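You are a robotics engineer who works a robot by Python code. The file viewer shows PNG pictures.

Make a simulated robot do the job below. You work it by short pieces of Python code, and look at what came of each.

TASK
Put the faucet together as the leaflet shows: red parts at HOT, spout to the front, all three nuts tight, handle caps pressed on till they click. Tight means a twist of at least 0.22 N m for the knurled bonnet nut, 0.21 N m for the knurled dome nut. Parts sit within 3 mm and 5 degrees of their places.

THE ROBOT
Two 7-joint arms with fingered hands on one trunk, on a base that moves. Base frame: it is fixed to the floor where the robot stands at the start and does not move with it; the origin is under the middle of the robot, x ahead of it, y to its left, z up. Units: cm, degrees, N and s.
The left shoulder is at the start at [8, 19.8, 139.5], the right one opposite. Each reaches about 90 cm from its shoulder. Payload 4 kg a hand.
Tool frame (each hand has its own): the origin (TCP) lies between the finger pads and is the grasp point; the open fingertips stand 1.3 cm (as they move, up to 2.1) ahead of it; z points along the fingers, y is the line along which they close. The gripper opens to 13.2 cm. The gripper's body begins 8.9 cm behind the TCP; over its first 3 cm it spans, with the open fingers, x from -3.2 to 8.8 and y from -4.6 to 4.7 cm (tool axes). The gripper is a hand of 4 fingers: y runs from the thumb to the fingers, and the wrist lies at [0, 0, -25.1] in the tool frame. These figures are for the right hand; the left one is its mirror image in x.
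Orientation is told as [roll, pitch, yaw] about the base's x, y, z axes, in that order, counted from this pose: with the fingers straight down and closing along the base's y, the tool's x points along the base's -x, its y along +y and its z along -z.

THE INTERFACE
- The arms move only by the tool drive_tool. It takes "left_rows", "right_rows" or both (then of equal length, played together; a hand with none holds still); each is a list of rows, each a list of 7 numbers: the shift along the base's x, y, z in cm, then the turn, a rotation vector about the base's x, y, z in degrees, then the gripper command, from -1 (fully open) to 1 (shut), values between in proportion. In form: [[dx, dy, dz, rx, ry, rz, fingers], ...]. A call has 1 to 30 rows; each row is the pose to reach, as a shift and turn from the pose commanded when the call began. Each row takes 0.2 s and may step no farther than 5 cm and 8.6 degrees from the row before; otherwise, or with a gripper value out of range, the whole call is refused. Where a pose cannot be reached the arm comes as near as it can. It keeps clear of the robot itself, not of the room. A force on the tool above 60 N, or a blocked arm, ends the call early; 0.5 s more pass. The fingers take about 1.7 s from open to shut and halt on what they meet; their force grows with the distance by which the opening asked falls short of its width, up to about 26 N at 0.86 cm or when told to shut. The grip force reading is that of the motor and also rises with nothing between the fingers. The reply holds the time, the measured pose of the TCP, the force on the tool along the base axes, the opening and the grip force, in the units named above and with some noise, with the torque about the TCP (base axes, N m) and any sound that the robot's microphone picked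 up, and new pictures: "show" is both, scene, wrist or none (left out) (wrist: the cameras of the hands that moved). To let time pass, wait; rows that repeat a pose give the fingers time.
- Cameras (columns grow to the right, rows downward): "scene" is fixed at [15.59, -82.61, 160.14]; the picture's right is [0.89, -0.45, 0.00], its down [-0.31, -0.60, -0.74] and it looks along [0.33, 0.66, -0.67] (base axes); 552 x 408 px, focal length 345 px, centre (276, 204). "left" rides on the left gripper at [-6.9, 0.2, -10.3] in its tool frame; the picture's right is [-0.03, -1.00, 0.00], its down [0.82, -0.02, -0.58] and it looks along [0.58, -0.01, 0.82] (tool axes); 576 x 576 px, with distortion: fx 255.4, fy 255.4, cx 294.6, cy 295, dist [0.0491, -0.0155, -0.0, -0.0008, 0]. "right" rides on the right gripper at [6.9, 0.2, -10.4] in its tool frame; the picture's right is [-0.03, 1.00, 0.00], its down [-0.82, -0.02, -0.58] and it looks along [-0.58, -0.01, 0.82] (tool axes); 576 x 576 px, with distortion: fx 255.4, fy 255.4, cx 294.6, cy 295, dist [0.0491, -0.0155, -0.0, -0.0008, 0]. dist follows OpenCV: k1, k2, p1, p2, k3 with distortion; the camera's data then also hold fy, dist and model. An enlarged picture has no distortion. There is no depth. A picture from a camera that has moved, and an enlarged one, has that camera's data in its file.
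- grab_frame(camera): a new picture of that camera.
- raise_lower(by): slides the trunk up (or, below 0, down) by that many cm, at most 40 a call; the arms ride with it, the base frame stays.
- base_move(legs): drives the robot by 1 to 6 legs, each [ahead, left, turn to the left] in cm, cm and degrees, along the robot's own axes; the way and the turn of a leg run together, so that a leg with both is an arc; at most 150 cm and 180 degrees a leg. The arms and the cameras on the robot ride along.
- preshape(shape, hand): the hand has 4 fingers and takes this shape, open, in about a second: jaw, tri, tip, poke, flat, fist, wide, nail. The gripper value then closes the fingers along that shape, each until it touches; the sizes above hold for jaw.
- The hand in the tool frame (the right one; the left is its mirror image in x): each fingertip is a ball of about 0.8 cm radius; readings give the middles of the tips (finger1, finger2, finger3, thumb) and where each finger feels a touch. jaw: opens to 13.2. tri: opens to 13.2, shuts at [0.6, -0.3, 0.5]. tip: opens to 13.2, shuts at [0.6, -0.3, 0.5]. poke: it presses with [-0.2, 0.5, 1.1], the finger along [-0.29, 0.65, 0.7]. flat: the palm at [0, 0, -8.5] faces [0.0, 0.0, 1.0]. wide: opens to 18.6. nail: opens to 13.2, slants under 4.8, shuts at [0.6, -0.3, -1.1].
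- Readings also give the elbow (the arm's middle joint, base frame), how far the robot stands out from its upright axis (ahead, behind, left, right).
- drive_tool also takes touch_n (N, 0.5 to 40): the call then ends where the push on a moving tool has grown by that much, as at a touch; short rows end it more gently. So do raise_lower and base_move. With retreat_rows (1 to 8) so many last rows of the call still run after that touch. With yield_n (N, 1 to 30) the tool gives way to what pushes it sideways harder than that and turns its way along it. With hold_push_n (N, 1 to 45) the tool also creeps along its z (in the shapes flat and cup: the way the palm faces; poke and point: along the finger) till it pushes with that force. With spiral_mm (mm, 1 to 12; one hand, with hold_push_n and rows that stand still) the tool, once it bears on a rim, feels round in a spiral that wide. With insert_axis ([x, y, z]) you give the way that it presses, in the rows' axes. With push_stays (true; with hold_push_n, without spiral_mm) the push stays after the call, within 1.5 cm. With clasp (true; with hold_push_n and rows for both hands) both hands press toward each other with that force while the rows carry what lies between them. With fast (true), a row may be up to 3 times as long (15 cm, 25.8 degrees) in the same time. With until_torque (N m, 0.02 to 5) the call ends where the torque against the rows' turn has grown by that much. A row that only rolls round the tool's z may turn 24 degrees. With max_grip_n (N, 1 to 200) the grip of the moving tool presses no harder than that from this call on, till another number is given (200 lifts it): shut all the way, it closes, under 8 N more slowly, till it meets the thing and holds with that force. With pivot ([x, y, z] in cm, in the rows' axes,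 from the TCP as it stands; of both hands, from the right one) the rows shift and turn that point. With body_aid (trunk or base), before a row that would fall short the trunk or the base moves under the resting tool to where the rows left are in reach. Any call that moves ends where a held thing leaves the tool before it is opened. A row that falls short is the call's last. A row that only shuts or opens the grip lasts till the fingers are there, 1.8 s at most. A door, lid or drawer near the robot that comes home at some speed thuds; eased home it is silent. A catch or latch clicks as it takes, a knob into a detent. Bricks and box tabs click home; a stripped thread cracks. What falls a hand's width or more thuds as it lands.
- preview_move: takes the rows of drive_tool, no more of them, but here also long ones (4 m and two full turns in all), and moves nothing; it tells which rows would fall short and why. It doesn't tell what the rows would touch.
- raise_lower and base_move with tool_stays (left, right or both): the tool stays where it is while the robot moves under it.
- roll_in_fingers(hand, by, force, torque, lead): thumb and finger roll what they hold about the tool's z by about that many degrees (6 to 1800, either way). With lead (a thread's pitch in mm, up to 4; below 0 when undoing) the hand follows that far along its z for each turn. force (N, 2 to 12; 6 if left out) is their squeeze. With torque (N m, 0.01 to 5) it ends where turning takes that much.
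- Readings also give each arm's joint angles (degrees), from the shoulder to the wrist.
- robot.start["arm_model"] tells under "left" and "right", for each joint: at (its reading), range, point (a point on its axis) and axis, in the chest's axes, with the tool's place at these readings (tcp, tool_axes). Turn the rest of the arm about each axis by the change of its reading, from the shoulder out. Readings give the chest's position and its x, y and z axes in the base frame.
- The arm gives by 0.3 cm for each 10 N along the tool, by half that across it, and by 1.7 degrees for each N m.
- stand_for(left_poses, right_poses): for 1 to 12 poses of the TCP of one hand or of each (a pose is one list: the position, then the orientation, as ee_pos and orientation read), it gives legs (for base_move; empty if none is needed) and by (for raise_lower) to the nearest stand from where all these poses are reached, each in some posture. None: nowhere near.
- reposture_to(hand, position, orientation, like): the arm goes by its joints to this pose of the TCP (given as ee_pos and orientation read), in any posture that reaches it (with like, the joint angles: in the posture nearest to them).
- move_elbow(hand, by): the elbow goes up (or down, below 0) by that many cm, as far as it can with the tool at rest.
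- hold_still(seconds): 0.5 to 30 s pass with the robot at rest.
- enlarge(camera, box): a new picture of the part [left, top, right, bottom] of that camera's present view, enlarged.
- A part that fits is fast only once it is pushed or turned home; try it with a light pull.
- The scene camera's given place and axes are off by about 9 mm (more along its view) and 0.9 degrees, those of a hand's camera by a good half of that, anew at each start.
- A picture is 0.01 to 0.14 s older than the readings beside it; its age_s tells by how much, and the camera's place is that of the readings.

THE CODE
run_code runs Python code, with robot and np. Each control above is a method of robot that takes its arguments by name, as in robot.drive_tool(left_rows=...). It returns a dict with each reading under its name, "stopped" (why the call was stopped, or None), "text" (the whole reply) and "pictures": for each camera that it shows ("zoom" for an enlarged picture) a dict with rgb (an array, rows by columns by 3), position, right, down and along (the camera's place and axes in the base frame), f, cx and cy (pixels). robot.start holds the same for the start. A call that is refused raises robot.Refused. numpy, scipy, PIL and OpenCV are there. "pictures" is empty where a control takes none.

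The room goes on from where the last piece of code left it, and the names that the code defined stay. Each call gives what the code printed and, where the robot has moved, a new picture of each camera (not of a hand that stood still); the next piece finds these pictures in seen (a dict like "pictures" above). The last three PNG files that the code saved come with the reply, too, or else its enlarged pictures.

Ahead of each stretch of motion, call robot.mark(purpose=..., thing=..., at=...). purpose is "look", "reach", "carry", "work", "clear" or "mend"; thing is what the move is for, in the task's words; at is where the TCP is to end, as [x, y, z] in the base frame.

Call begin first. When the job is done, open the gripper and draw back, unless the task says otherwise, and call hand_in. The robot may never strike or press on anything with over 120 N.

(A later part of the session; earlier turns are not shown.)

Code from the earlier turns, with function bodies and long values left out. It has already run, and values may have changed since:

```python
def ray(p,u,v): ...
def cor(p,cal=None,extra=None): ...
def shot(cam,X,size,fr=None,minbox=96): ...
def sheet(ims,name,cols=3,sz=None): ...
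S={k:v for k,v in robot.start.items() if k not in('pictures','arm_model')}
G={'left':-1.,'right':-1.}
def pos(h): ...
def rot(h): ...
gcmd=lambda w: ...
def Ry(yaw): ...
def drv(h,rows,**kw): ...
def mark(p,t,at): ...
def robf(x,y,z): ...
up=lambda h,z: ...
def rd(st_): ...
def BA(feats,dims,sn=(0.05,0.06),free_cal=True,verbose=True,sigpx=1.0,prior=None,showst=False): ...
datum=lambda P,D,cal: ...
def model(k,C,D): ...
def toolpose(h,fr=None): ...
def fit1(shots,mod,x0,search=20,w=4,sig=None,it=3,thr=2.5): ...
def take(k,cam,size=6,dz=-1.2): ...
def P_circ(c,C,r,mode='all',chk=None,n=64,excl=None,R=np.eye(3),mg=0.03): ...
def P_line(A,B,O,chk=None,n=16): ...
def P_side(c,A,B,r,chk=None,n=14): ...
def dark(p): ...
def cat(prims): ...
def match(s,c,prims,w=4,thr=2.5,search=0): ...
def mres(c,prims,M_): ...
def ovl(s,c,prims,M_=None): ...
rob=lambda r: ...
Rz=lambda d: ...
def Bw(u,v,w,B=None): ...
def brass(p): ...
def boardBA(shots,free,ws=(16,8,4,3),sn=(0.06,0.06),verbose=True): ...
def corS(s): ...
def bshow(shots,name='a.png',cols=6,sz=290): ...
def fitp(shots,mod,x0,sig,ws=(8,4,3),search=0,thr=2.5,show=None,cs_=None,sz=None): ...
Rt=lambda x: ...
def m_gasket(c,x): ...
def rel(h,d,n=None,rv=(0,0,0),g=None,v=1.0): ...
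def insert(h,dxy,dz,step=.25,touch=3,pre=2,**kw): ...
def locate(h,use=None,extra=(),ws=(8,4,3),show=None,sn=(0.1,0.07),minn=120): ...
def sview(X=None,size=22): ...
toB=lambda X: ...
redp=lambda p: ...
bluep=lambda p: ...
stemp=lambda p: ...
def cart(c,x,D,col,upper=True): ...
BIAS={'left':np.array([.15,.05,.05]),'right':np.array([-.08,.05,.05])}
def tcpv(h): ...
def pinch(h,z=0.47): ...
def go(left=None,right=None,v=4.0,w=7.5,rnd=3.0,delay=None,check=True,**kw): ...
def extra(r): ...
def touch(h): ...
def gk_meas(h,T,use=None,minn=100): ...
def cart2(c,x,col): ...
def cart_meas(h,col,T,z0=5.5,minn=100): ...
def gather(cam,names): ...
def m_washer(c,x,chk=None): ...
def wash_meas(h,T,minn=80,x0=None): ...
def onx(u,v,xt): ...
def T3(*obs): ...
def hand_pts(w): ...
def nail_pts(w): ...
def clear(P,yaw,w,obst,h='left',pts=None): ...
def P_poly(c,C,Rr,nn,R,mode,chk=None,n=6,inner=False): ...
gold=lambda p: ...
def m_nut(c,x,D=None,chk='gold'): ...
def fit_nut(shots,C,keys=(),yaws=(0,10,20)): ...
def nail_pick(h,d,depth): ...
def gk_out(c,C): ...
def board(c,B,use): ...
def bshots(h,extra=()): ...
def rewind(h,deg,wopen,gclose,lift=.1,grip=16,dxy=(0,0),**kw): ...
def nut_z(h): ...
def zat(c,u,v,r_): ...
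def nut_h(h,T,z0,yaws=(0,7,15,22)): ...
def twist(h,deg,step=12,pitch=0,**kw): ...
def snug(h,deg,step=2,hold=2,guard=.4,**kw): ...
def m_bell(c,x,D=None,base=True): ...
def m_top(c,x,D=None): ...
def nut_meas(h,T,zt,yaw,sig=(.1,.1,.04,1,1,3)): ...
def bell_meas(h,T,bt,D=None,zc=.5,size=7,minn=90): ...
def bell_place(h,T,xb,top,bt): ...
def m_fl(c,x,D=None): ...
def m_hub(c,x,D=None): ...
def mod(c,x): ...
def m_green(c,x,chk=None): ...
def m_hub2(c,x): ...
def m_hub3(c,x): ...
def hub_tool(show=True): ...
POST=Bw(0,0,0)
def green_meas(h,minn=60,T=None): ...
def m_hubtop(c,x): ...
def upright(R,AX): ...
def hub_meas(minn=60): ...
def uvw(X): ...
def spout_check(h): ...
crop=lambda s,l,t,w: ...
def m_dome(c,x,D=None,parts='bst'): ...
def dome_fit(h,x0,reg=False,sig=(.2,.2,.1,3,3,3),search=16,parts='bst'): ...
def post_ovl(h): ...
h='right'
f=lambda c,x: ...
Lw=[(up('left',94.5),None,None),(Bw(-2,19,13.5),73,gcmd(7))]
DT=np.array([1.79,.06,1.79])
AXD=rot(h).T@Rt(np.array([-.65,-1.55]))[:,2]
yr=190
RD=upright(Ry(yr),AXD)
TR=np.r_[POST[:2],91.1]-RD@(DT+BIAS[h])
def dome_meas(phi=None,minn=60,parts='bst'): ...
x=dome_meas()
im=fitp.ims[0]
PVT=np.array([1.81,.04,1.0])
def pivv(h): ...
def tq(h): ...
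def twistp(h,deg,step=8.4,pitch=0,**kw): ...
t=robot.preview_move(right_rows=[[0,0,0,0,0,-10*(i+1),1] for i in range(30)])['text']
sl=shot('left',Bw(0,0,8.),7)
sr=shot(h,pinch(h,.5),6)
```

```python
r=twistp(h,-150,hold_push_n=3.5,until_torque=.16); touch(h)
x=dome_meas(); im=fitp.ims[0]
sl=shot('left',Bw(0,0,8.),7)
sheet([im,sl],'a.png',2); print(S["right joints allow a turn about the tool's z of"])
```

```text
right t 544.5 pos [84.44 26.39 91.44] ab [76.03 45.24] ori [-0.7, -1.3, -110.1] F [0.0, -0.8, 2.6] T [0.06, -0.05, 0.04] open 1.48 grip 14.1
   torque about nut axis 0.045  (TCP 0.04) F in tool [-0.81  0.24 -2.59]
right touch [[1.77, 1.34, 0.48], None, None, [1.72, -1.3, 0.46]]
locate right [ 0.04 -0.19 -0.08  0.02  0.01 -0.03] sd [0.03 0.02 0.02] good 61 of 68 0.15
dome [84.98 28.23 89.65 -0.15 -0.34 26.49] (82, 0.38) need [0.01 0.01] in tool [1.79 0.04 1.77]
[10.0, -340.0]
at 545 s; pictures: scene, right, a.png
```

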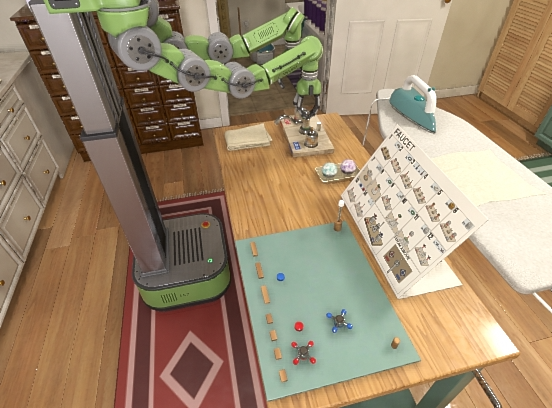

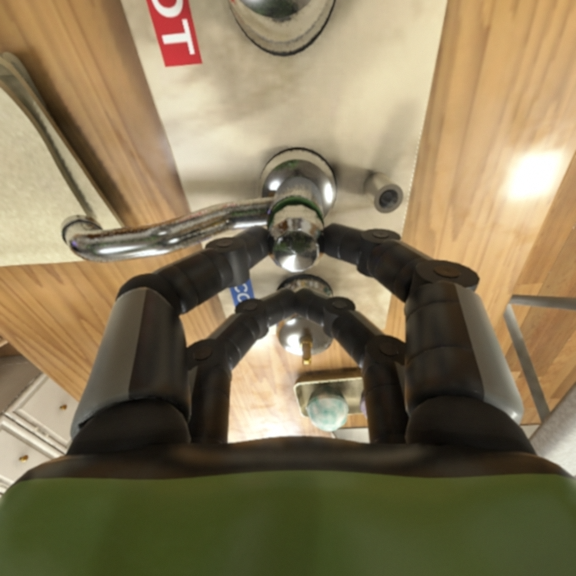

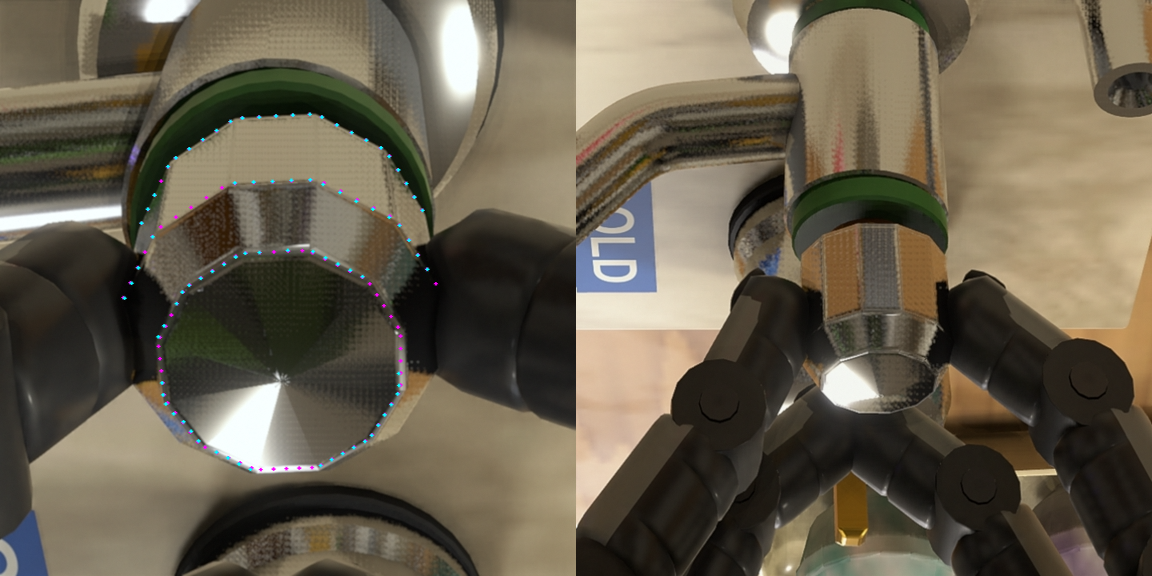

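```python
def rewindp(h,deg,wopen=4.2,lift=0.,grip=16,dxy=(0,0)):
    go_=gcmd(wopen); n=int(np.ceil(deg/21))+1
    v=np.minimum(1,np.minimum((np.arange(n)+1)/2.,(n-np.arange(n))/2.)); a=np.cumsum(v)/v.sum()*deg
    rows=[[0,0,0,0,0,0,go_]]+[[dxy[0]*x/deg,dxy[1]*x/deg,lift*x/deg,0,0,x,go_] for x in a]
    e=[dxy[0],dxy[1],lift,0,0,deg]; rows+=[e+[go_],e+[go_],e+[1],e+[1],e+[1]]
    r=drv(h,rows,max_grip_n=grip,pivot=pivv(h),fast=True); tq(h); touch(h); return r
def gapL():
    s=shot('left',Bw(0,0,7.3),4); return s
r=rewindp(h,330,lift=-.05)
x=dome_meas(); im=fitp.ims[0]
sheet([im,shot('left',Bw(0,0,8.),7)],'a.png',2); print(S["right joints allow a turn about the tool's z of"])
```

```text
right t 551.2 pos [83.58 26.94 91.33] ab [75.06 45.58] ori [-0.9, -1.6, -140.2] F [-0.3, -0.1, -0.1] T [0.02, 0.02, 0.0] open 1.71 grip 0.0
   torque about nut axis -0.002  (TCP 0.00) F in tool [-0.29 -0.11  0.11]
right touch None
locate right [-0.12 -0.09 -0.03  0.05 -0.1   0.04] sd [0.02 0.01 0.01] good 203 of 214 0.13
dome [84.96 28.22 89.6   0.09 -1.2  26.67] (88, 0.57) need [0.02 0.01] in tool [1.76 0.12 1.62]
[340.0, -10.0]
at 551 s; pictures: scene, right, a.png
```

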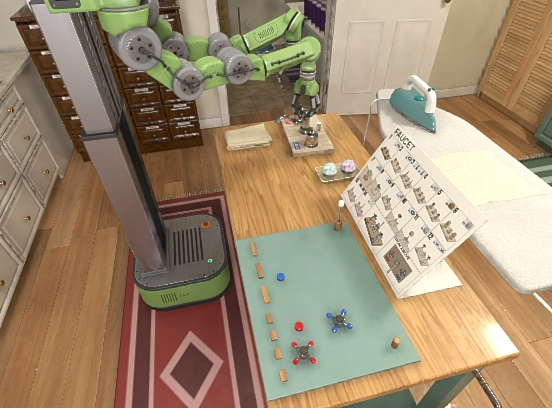

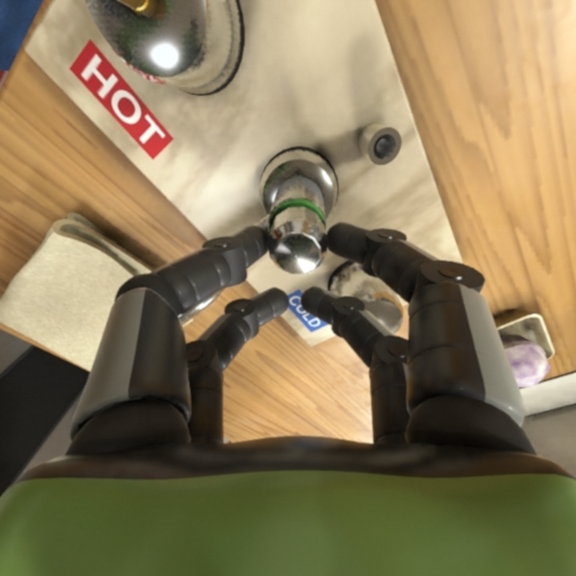

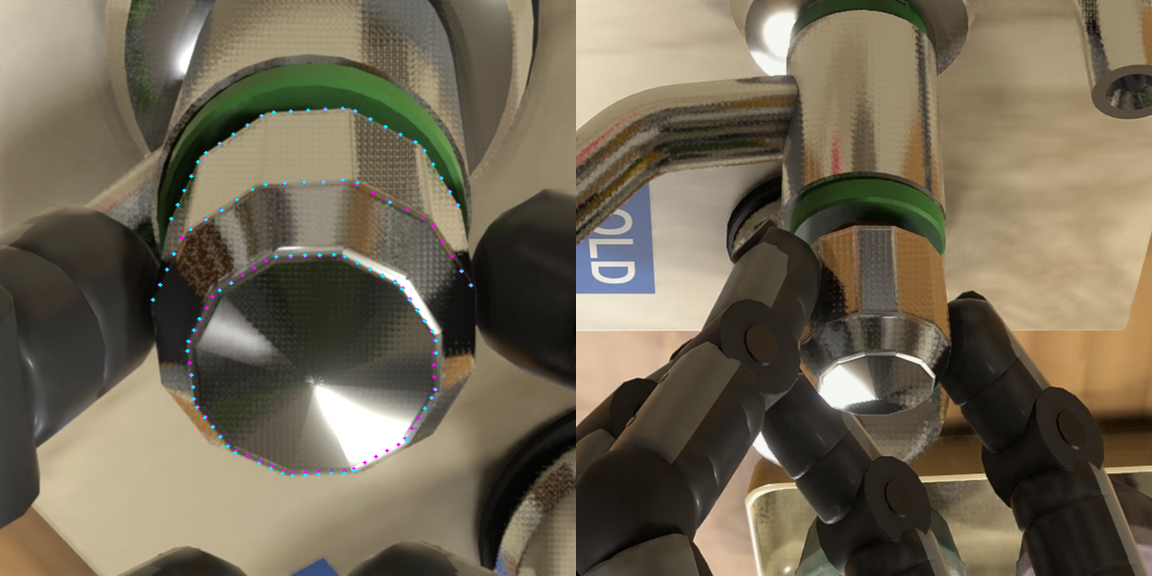

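```python
def strokep(h,deg,step=14,pitch=.15,hold=3,dxy=(0,0),**kw):
    n=int(np.ceil(abs(deg)/step))+1
    v=np.minimum(1,np.minimum((np.arange(n)+1)/2.,(n-np.arange(n))/2.)); a=np.cumsum(v)/v.sum()*deg
    rows=[[dxy[0],dxy[1],0,0,0,0,1]]*hold+[[dxy[0],dxy[1],pitch*x/360,0,0,x,1] for x in a]
    r=drv(h,rows,pivot=pivv(h),fast=step>8.5,**kw); tq(h); touch(h); return r
dxy=(rot(h)@[-.03,.06,0])[:2]
r=strokep(h,-330,dxy=dxy,until_torque=.15)
x=dome_meas(minn=40); im=fitp.ims[0]
sheet([im,shot('left',Bw(0,0,8.),7)],'a.png',2)
```

```text
right t 557.4 pos [84.46 26.43 91.18] ab [76.04 45.28] ori [-1.0, -1.4, -110.3] F [-2.7, 0.9, 0.3] T [-0.02, -0.04, 0.06] open 1.34 grip 16.1
   torque about nut axis 0.009  (TCP 0.06) F in tool [-0.1  -2.85 -0.25]
right touch [[1.77, 1.48, 0.44], None, None, [1.93, -1.33, 0.54]]
locate right [-0.12 -0.14 -0.04  0.01 -0.02 -0.02] sd [0.03 0.02 0.02] good 57 of 68 0.11
dome [84.96 28.18 89.33  0.4  -0.33 25.46] (76, 0.64) need [0.03 0.06] in tool [1.77 0.05 1.72]
at 557 s; pictures: scene, right, a.png
```

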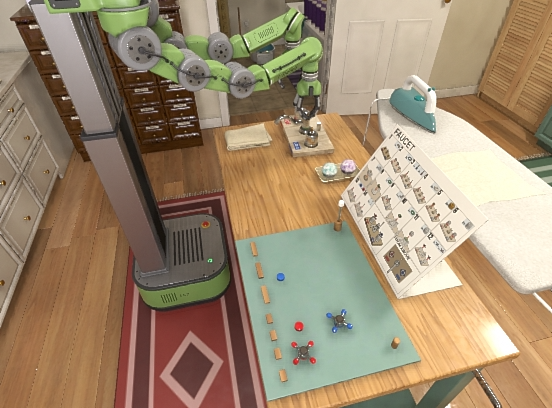

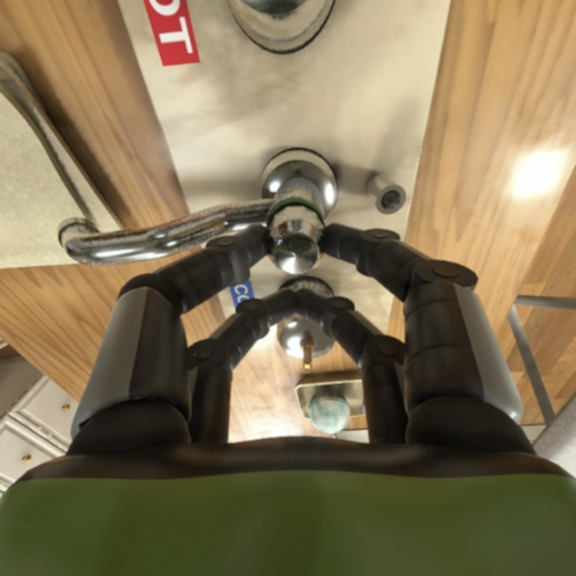

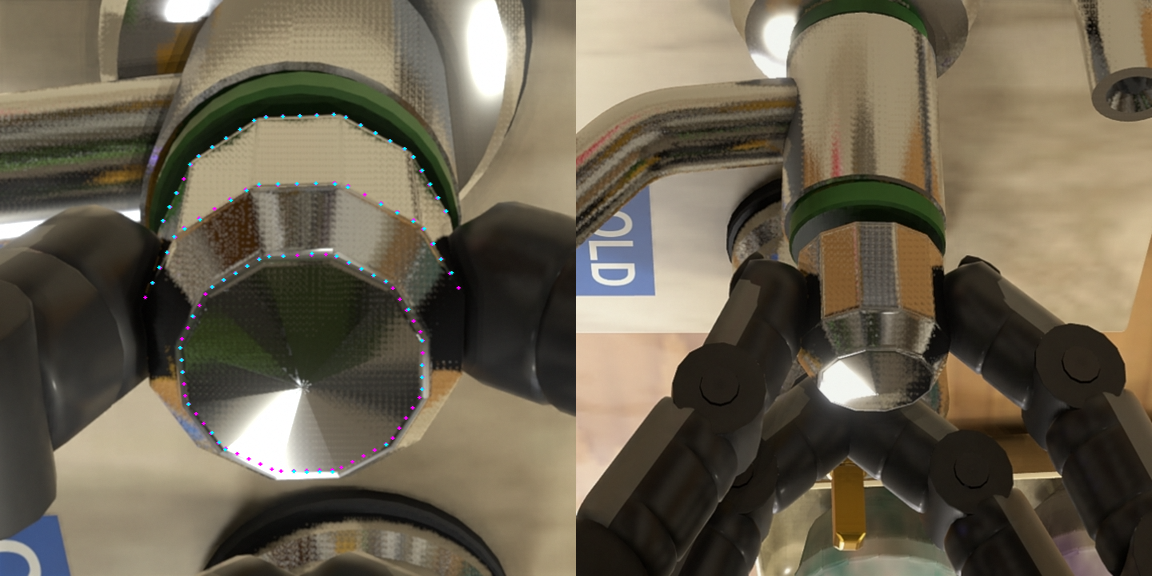

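```python
def gapL(phi=25.,loc=True):
    if loc: locate('left',minn=50)
    s=shot('left',Bw(0,0,7.6),4.5); c=corS(s)
    xr,sd,q=fitp([s],lambda c,x:[P_circ(c,x,1.44,'near',None,n=96,mg=.3),P_circ(c,x-[0,0,.06],1.50,'near',None,n=96,mg=.3)],[84.97,28.28,89.32],[.03,.01,.2],ws=(8,4,3),thr=1.0); im=fitp.ims[0]
    xn,sd,q2=fitp([s],lambda c,x:m_dome(c,np.r_[x[:3],0,0,x[3]]),[POST[0],POST[1],89.55,phi],[.02,.01,.3,6],ws=(10,5,3),search=16,thr=1.0)
    print('ring',xr,q,'nut',xn,q2,'gap %.3f'%(xn[2]-xr[2])); gapL.ims=[im,fitp.ims[0]]; return xn[2]-xr[2]
gapL()
def spout_ovl(h):
    s=shot(h,Bw(-7,0,5.5),14); c=corS(s)
    A=[Bw(-u,0,w) for u,w in[(2,4.1),(3.9,4.1),(5.3,5.1),(7.2,6.6),(8.5,6.8),(10.5,6.3),(12.5,5)]]
    PR=[]
    for a_,b_ in zip(A[:-1],A[1:]): PR+=P_side(c,a_,b_,.85,n=6)
    return ovl(s,c,PR,match(s,c,PR,w=2))
TIP0=shot('left',Bw(-12.3,0,4.8),5)
sheet(gapL.ims+[spout_ovl('left'),TIP0],'a.png',2)
```

```text
locate left [-0.03 -0.11  0.02 -0.02 -0.06  0.11] sd [0.02 0.02 0.02] good 286 of 314 0.2
ring [84.93 28.28 89.34] (57, 0.32) nut [84.97 28.24 89.57 24.43] (98, 0.78) gap 0.234
at 557 s; pictures: a.png
```

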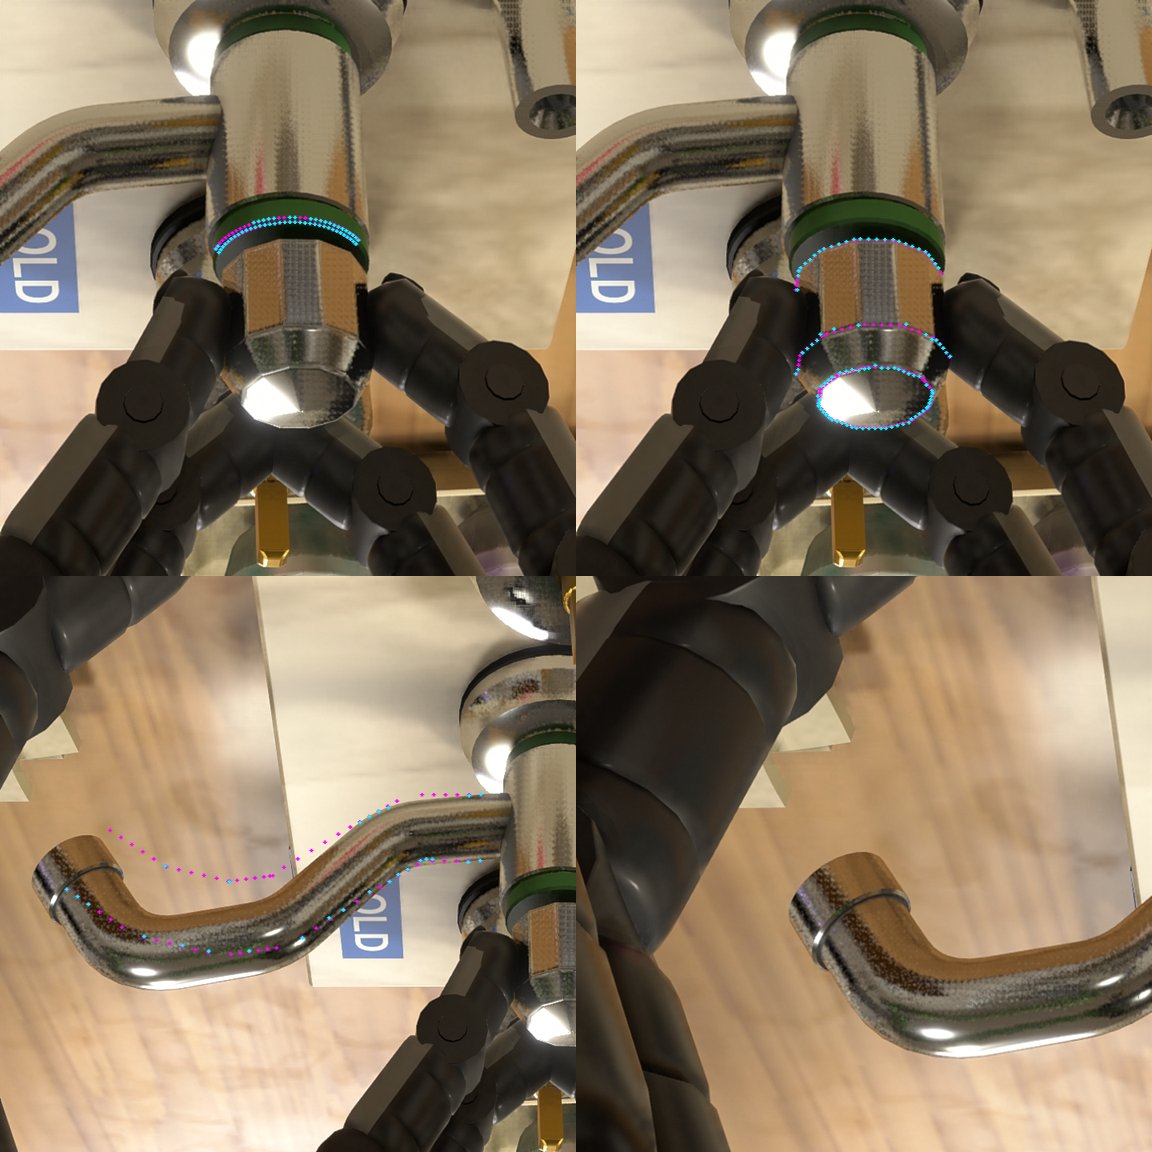

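```python
r=rewindp(h,330,lift=0.0,dxy=(-.03,.02))
x=dome_meas(); nt=rot(h).T@(x[:3]-(corS(locate.sh[0])['position']-cor(locate.sh[0])['position'])-tcpv(h)[0])
imr=spout_ovl(h)
dxy=(rot(h)@[(nt[0]-1.79)*.6,(nt[1]-.05)*.6,0])[:2]; print(dxy)
r=strokep(h,-330,dxy=dxy,until_torque=.15,pitch=.12)
gapL(); sheet(gapL.ims+[imr],'a.png',3)
```

```text
right t 564.0 pos [83.7  26.88 91.14] ab [75.19 45.55] ori [-0.8, -1.5, -140.1] F [-0.1, -0.6, -0.5] T [-0.01, -0.03, -0.04] open 1.61 grip 2.1
   torque about nut axis -0.033  (TCP -0.04) F in tool [-0.45  0.4   0.51]
right touch [[1.8, 1.3, 0.62], None, None, None]
locate right [-0.16 -0.13 -0.03  0.02 -0.02 -0.04] sd [0.02 0.01 0.01] good 201 of 213 0.11
dome [84.98 28.22 89.51  0.1  -1.09 25.86] (90, 0.51) need [0.01 0.01] in tool [ 1.78 -0.04  1.63]
[-0.04  0.04]
right t 570.1 pos [84.57 26.35 91.15] ab [76.16 45.23] ori [-0.7, -1.6, -110.1] F [3.0, -0.6, -0.4] T [0.01, -0.01, 0.0] open 1.61 grip 15.9
   torque about nut axis 0.054  (TCP 0.00) F in tool [0.48 3.03 0.35]
right touch [[1.82, 1.33, 0.56], None, None, [1.85, -1.4, 0.3]]
locate left [-0.2  -0.08  0.01 -0.05 -0.07 -0.01] sd [0.02 0.02 0.02] good 277 of 304 0.19
ring [84.99 28.28 89.43] (46, 0.62) nut [84.97 28.24 89.45 24.82] (108, 0.91) gap 0.012
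at 570 s; pictures: scene, a.png
```

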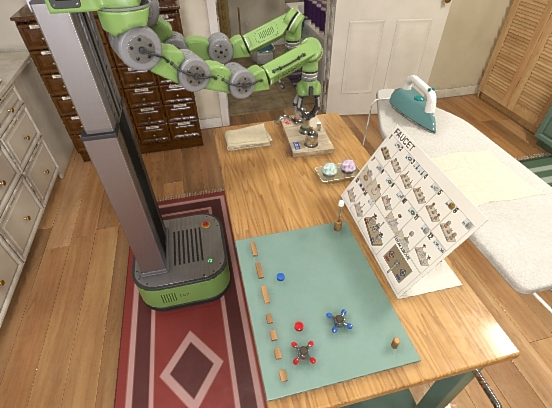

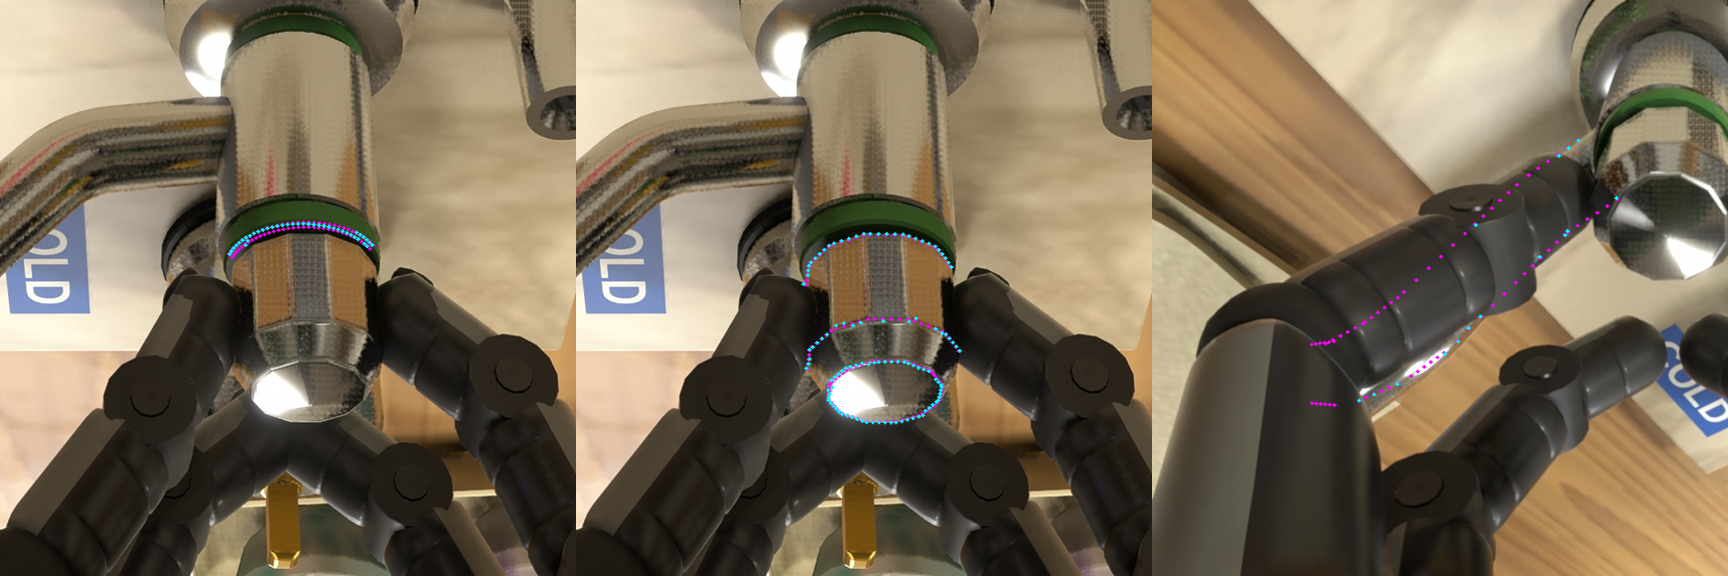

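```python
r=rewindp(h,330,lift=0.0,dxy=(.03,-.02),grip=20)
x=dome_meas(); nt=rot(h).T@(x[:3]-(corS(locate.sh[0])['position']-cor(locate.sh[0])['position'])-tcpv(h)[0])
r=drv(h,[[0,0,0,0,0,0,1]]*3); tq(h); touch(h)
r=strokep(h,-200,step=8.2,hold=0,until_torque=.13,pitch=.13)
gapL(phi=(S['right_orientation'][2]+15)%30); TIP1=shot('left',Bw(-12.3,0,4.8),5)
sheet(gapL.ims+[TIP0,TIP1],'a.png',2)
```

```text
right t 577.0 pos [83.6  26.98 91.1 ] ab [75.07 45.62] ori [-0.8, -1.5, -140.2] F [-0.4, -1.4, 0.0] T [0.01, 0.0, 0.01] open 1.81 grip 0.1
   torque about nut axis 0.025  (TCP 0.01) F in tool [-1.2   0.82  0.02]
right touch None
locate right [-0.14 -0.06 -0.03  0.01 -0.04 -0.06] sd [0.02 0.01 0.01] good 194 of 202 0.15
dome [84.94 28.2  89.24  0.1  -1.49 26.75] (71, 0.56) need [0.04 0.03] in tool [1.7  0.09 1.72]
right t 578.1 pos [83.6  26.98 91.05] ab [75.07 45.62] ori [-0.8, -1.6, -140.2] F [0.2, 1.3, -0.1] T [0.0, -0.01, -0.01] open 1.47 grip 19.9
   torque about nut axis -0.026  (TCP -0.01) F in tool [ 0.99 -0.87  0.08]
right touch [[1.74, 1.4, 0.41], None, None, [1.83, -1.29, 0.37]]
right t 583.9 pos [86.79 28.67 90.97] ab [77.78 48.  ] ori [-0.8, -1.3, 19.9] F [-1.9, 0.3, -0.4] T [0.03, 0.05, 0.01] open 1.49 grip 19.6
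   torque about nut axis 0.026  (TCP 0.01) F in tool [1.69 0.93 0.35]
right touch [[1.89, 1.35, 0.38], None, None, [1.76, -1.33, 0.4]]
locate left [-0.19 -0.09  0.02 -0.07 -0.08 -0.01] sd [0.02 0.02 0.02] good 283 of 308 0.19
ring [84.97 28.28 89.48] (33, 0.58) nut [84.97 28.24 89.34  4.99] (60, 0.82) gap -0.139
at 584 s; pictures: scene, right, a.png
```

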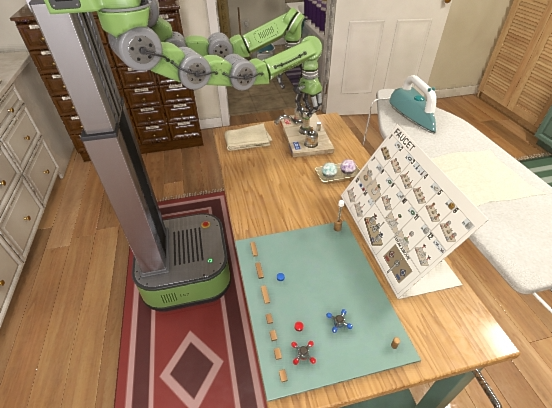

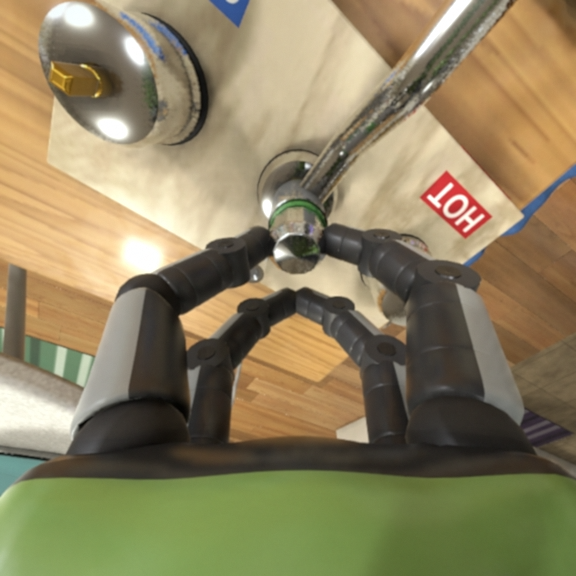

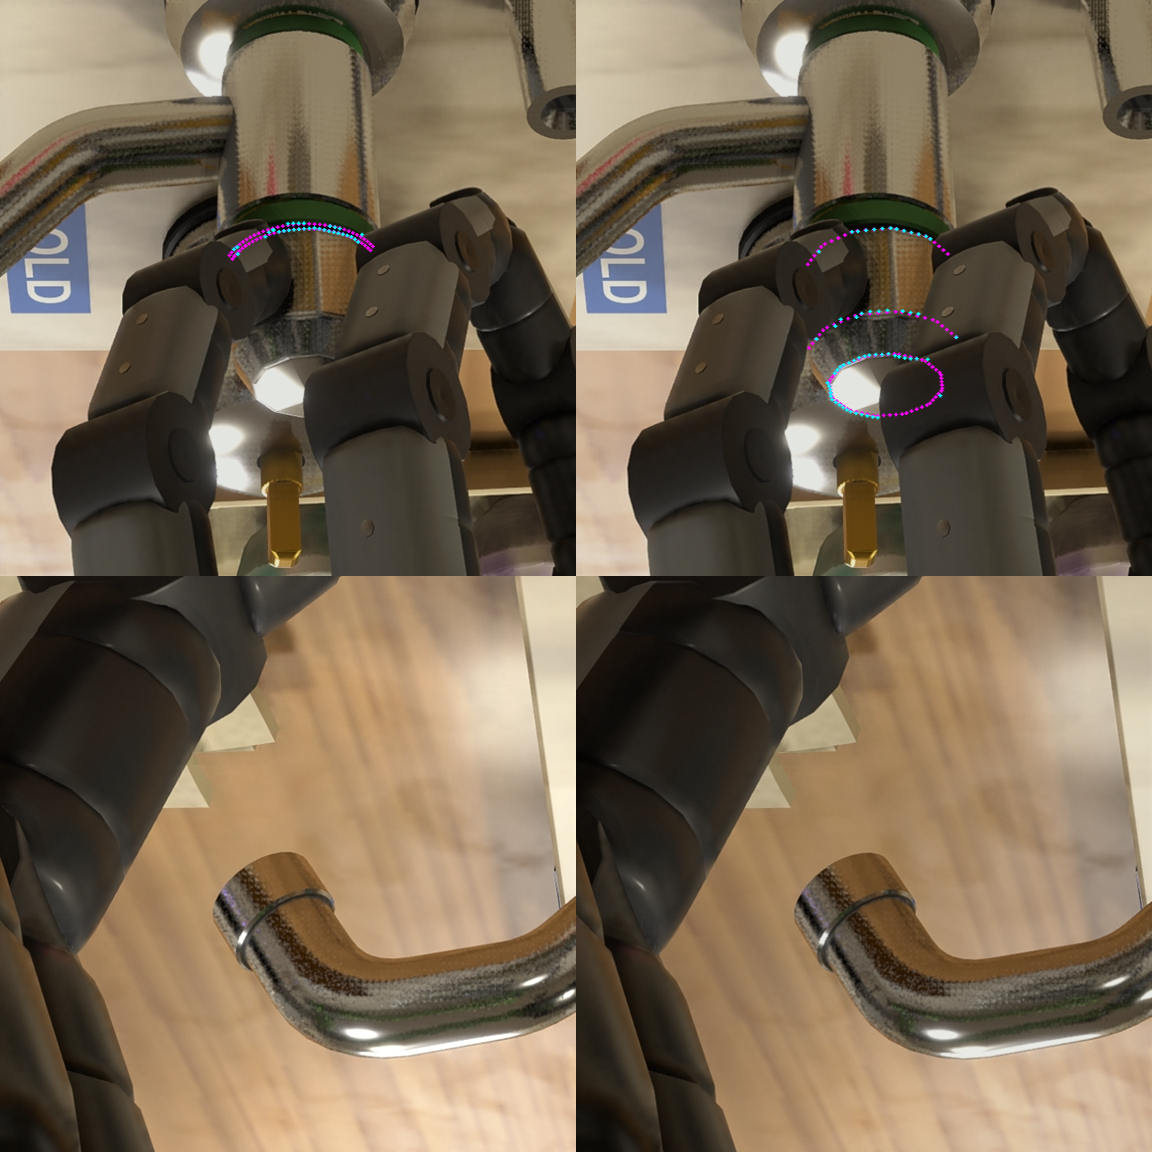

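```python
r=strokep(h,-130,step=5,hold=0,until_torque=.12,pitch=.13)
TIP1=shot('left',Bw(-12.3,0,4.8),5)
sheet([shot('left',Bw(0,0,7.6),4.5),shot(h,pinch(h,.5),5),TIP0,TIP1],'a.png',2)
```

```text
right t 589.7 pos [84.47 26.37 90.87] ab [76.06 45.23] ori [-1.0, -1.6, -109.9] F [-0.8, -0.6, 0.1] T [-0.01, 0.02, 0.06] open 1.43 grip 20.1
   torque about nut axis 0.050  (TCP 0.06) F in tool [-0.84 -0.55 -0.07]
right touch [[1.79, 1.38, 0.39], None, None, [1.96, -1.27, 0.42]]
at 590 s; pictures: scene, right, a.png
```

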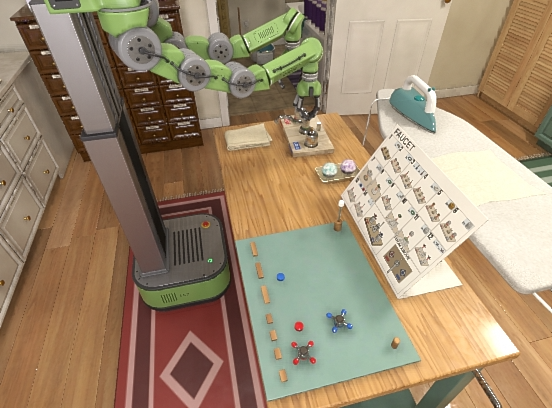

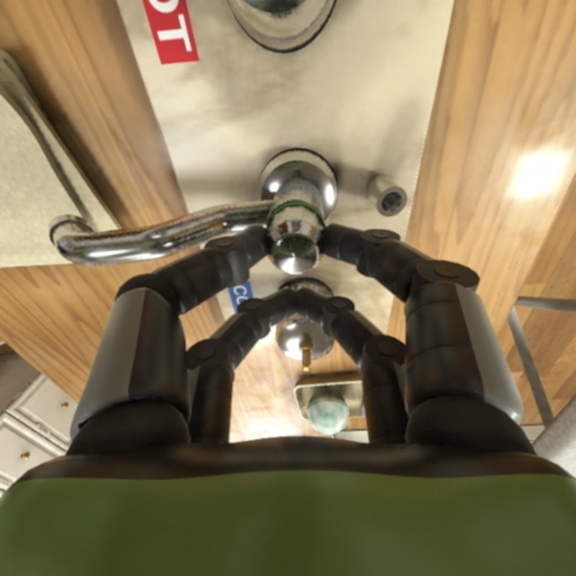

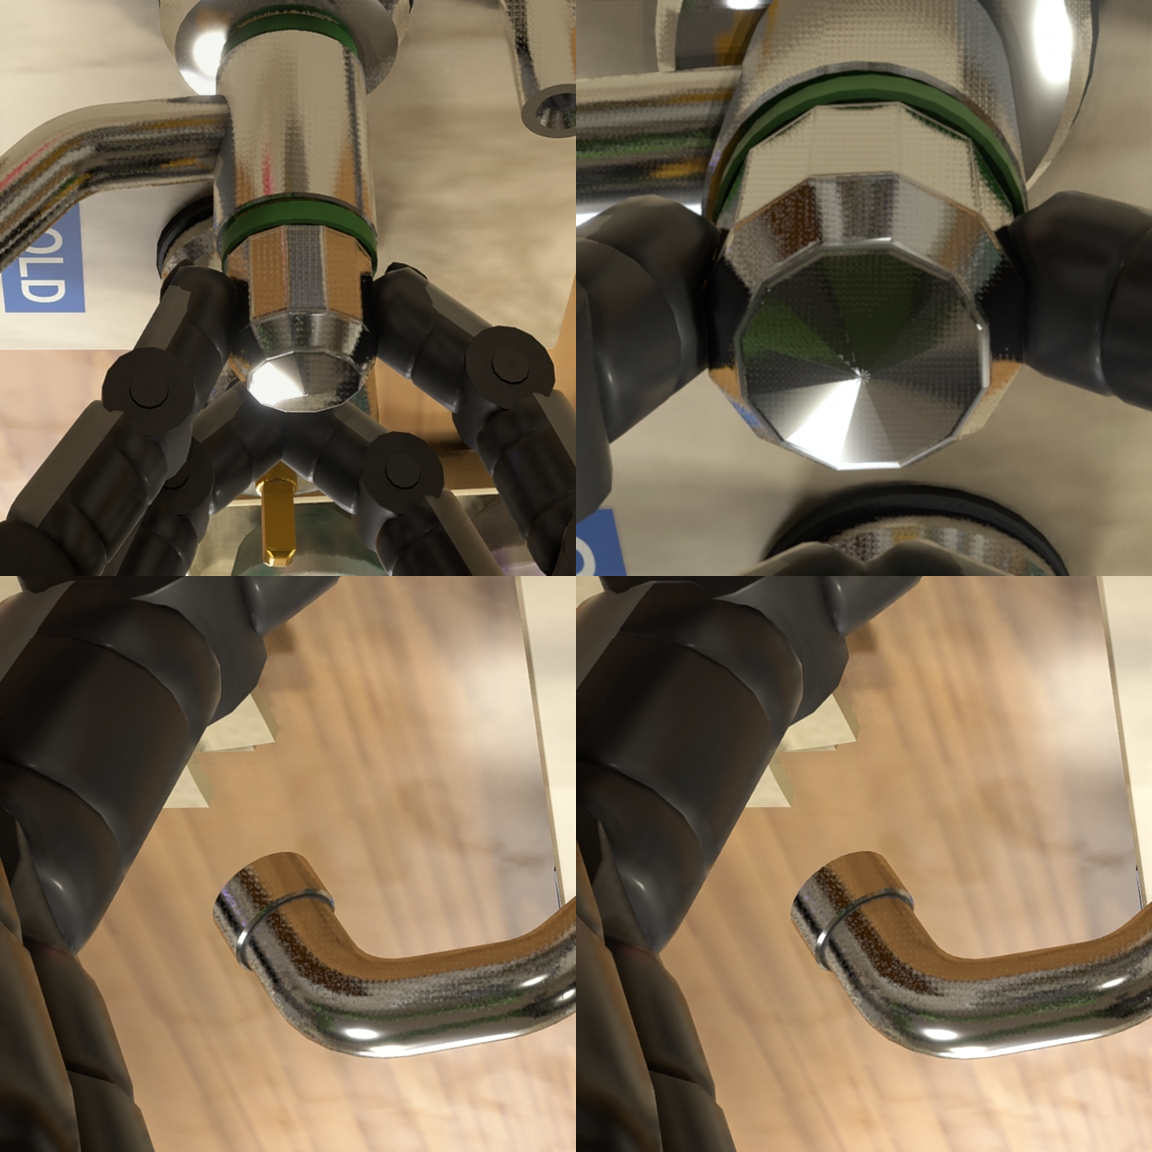

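```python
r=rewindp(h,300,lift=0.0,dxy=(0,-.02),grip=24)
x=dome_meas(); imr=spout_ovl(h)
r=drv(h,[[0,0,0,0,0,0,1]]*3); tq(h); touch(h)
r=strokep(h,-140,step=5,hold=0,until_torque=.12,pitch=.1)
TIP1=shot('left',Bw(-12.3,0,4.8),5)
sheet([shot('left',Bw(0,0,7.6),4.5),shot(h,pinch(h,.5),5),TIP0,TIP1],'a.png',2)
```

```text
right t 596.4 pos [83.33 27.68 91.05] ab [74.65 46.24] ori [-0.8, -1.6, -169.9] F [0.0, -0.8, -0.4] T [-0.02, 0.01, 0.01] open 1.52 grip 24.2
   torque about nut axis 0.024  (TCP 0.01) F in tool [-0.13  0.79  0.39]
right touch [[1.8, 1.3, 0.55], None, None, [1.93, -1.4, 0.44]]
locate right [-0.04 -0.18 -0.05  0.06 -0.04 -0.04] sd [0.01 0.02 0.01] good 195 of 209 0.17
dome [84.87 28.21 89.2  -0.93  1.93 26.8 ] (70, 0.38) need [0.12 0.03] in tool [ 1.65 -0.01  1.71]
right t 597.1 pos [83.34 27.7  91.03] ab [74.65 46.26] ori [-0.8, -1.7, -169.8] F [-0.5, -1.2, -0.1] T [0.01, 0.02, 0.05] open 1.51 grip 24.0
   torque about nut axis 0.070  (TCP 0.05) F in tool [-0.7   1.09  0.11]
right touch [[1.85, 1.44, 0.5], None, None, [1.9, -1.45, 0.5]]
right t 603.3 pos [86.25 29.48 90.9 ] ab [77.07 48.67] ori [-0.8, -1.1, 49.9] F [-2.6, 1.2, 0.3] T [0.03, 0.02, 0.01] open 1.52 grip 23.6
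   torque about nut axis 0.059  (TCP 0.01) F in tool [ 0.75  2.76 -0.35]
right touch [[1.79, 1.45, 0.45], None, None, [1.89, -1.32, 0.38]]
at 603 s; pictures: scene, right, a.png
```

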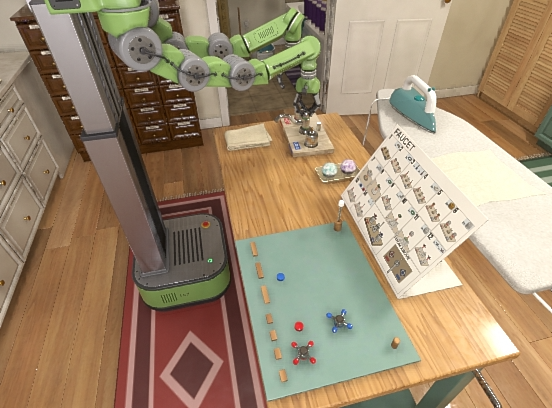

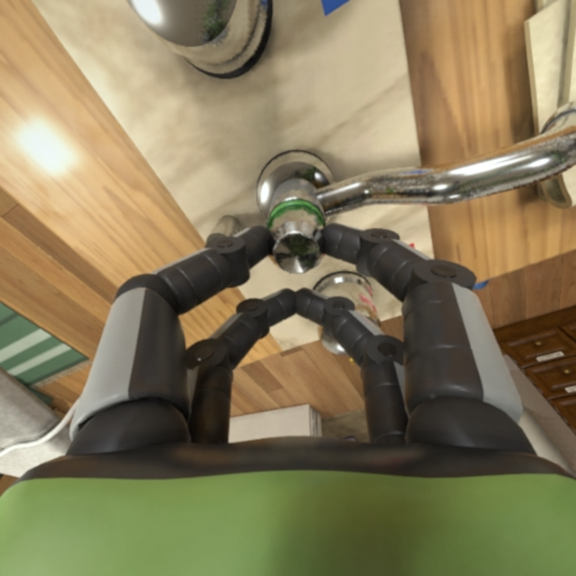

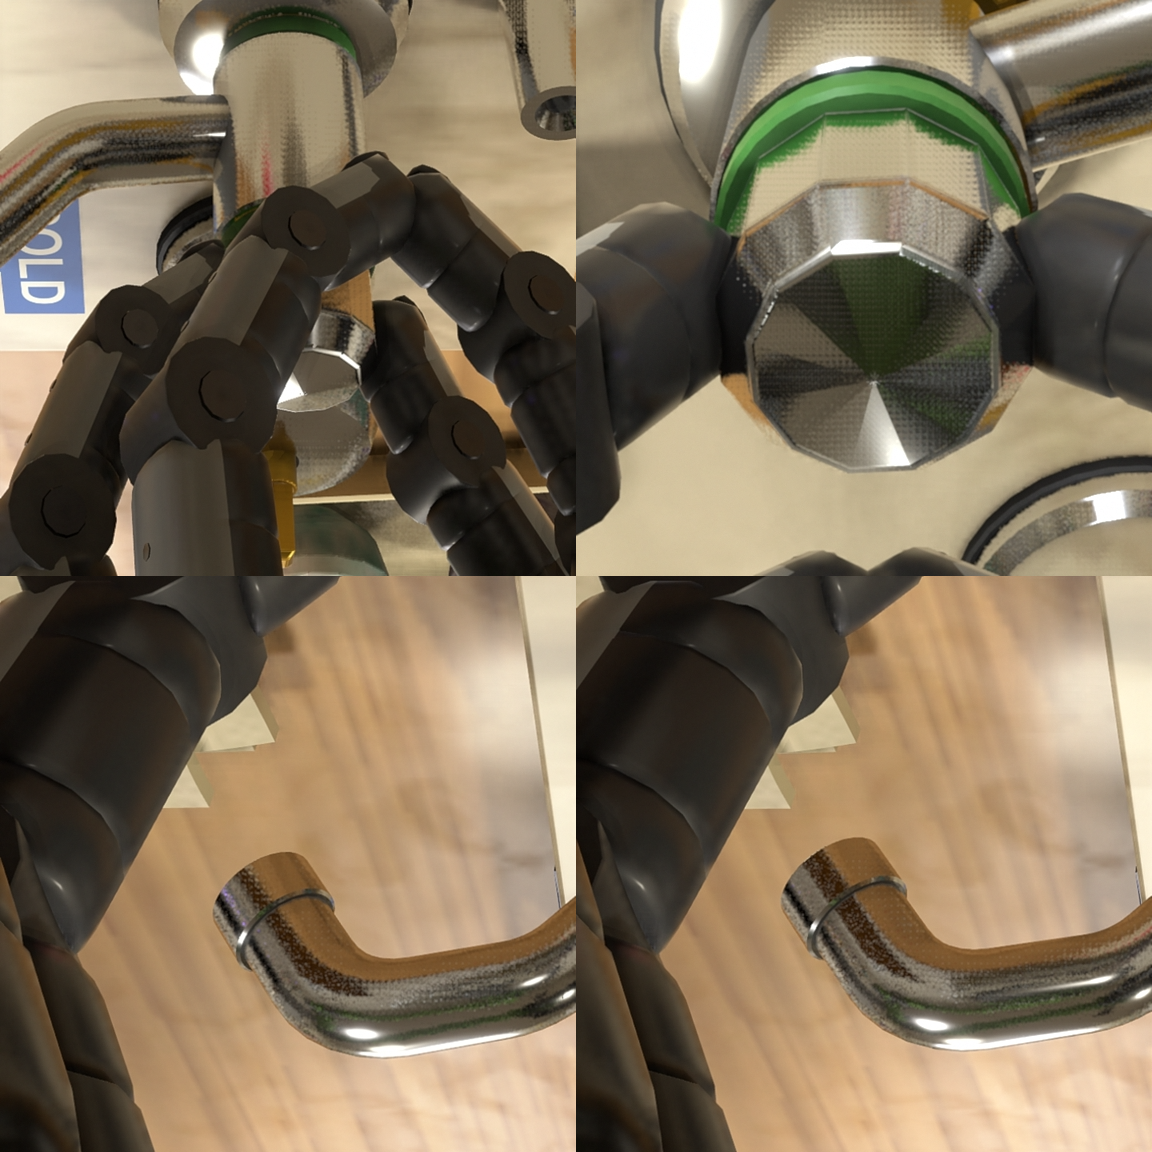

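```python
c=corS(TIP0); vv=Bw(0,1,0)-POST
def onv(c,u,v,v0=0):
    o,d=ray(c,u,v); return o+d*((POST+vv*v0-o)@vv)/(d@vv)
for p in [(255,297),(285,345),(312,388),(345,417),(400,432),(450,428),(510,413),(560,385)]: print(p,uvw(onv(c,*p)))
locate('left',minn=50); locate('right',minn=40)
sL=shot('left',Bw(-8,0,6.5),12); sR=shot('right',Bw(-7,0,7),12); sS=shot('scene',Bw(-7,0,6.5),14)
sheet([sL,sR],'a.png',2); sheet([sS],'b.png',1,900)
```

```text
(255, 297) [-13.09   0.     4.83]
(285, 345) [-12.2    0.     5.91]
(312, 388) [-11.44   0.     6.83]
(345, 417) [-10.68   0.     7.42]
(400, 432) [-9.61  0.    7.73]
(450, 428) [-8.71  0.    7.65]
(510, 413) [-7.67  0.    7.35]
(560, 385) [-6.82  0.    6.77]
locate left [-0.19 -0.09  0.02 -0.06 -0.07 -0.01] sd [0.02 0.02 0.02] good 286 of 321 0.19
locate right [ 0.13 -0.13  0.08  0.03  0.01  0.01] sd [0.03 0.03 0.02] good 57 of 67 0.32
at 603 s; pictures: a.png, b.png
```

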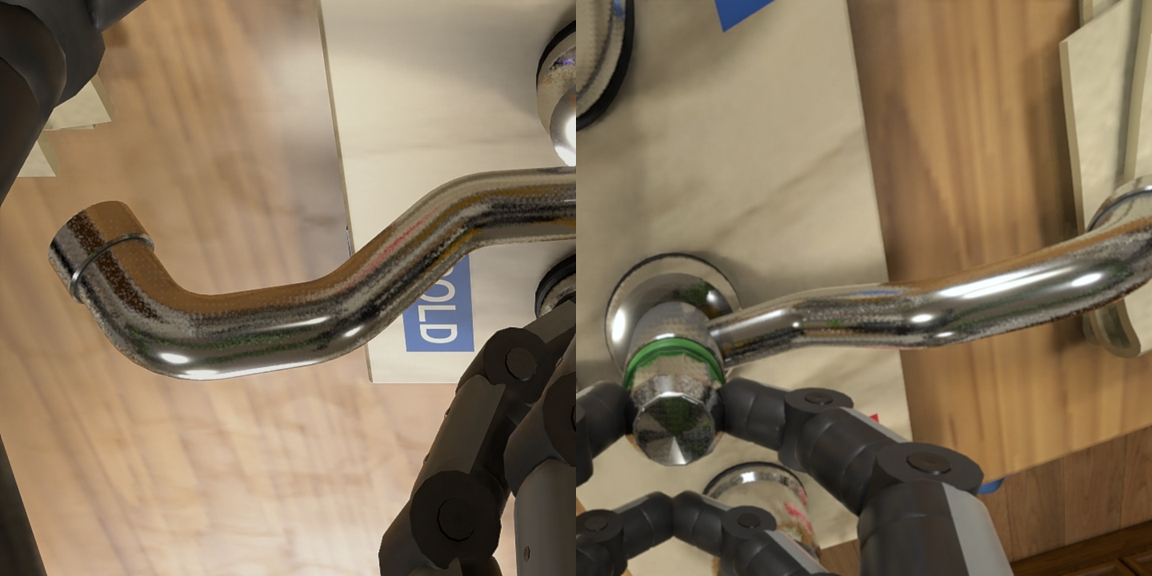

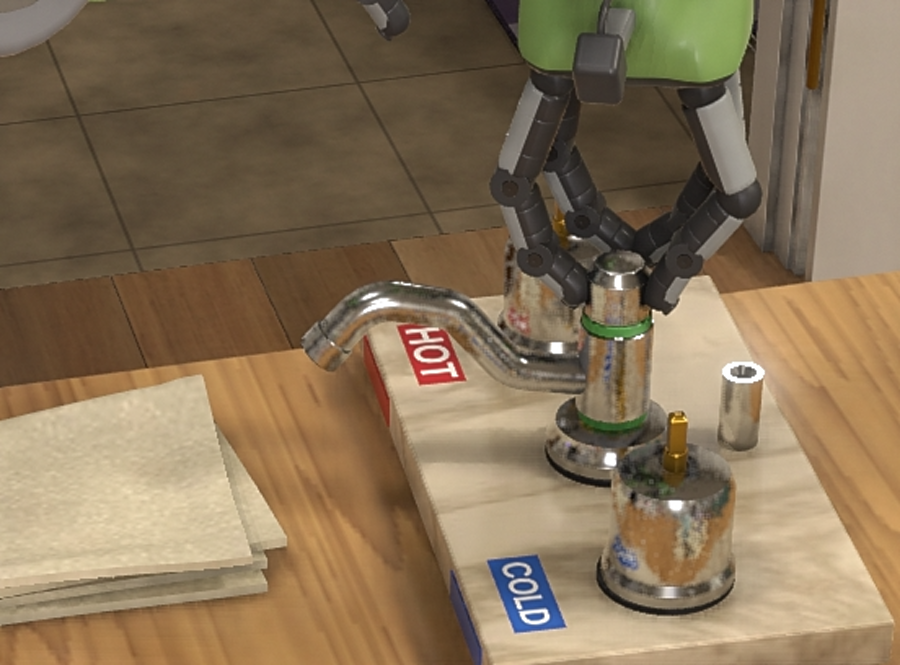

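```python
def sp_nodes(th,N):
    t=np.radians(th); return [Bw(-r*np.cos(t),r*np.sin(t),w) for r,w in N]
def m_sp(c,th,N,r=.84):
    A=sp_nodes(th,N); P=[]
    for a_,b_ in zip(A[:-1],A[1:]):
        e=(b_-a_)/np.linalg.norm(b_-a_); P+=P_side(c,a_+.45*e,b_-.45*e,r,n=10)
    return P
N0=np.array([(1.3,4.15),(4.0,4.1),(7.4,7.35),(10.6,7.85),(12.6,5.5)])
f=lambda c,x: m_sp(c,x[0],np.array([(1.3,x[1]),(x[2],x[3]),(x[4],x[5]),(x[6],x[7]),(12.6,x[8])]),x[9])
x,sd,q=fitp([sL,sR],f,[3,4.15,4.0,4.1,7.4,7.35,10.6,7.85,5.5,.84],[3,.3,.4,.3,.4,.3,.4,.3,.4,.04],ws=(14,8,5,3),thr=1.2); print(x,sd,q)
SPN=np.array([(1.3,x[1]),(x[2],x[3]),(x[4],x[5]),(x[6],x[7]),(12.6,x[8])]); SPR=x[9]; sp_th=x[0]
sheet(fitp.ims,'a.png',2)
```

```text
[ 4.11  3.96  4.4   4.35  7.08  7.39 10.57  8.08  5.64  0.79] [0.08 0.05 0.09 0.05 0.08 0.05 0.05 0.04 0.05 0.01] (121, 0.64)
at 603 s; pictures: a.png
```

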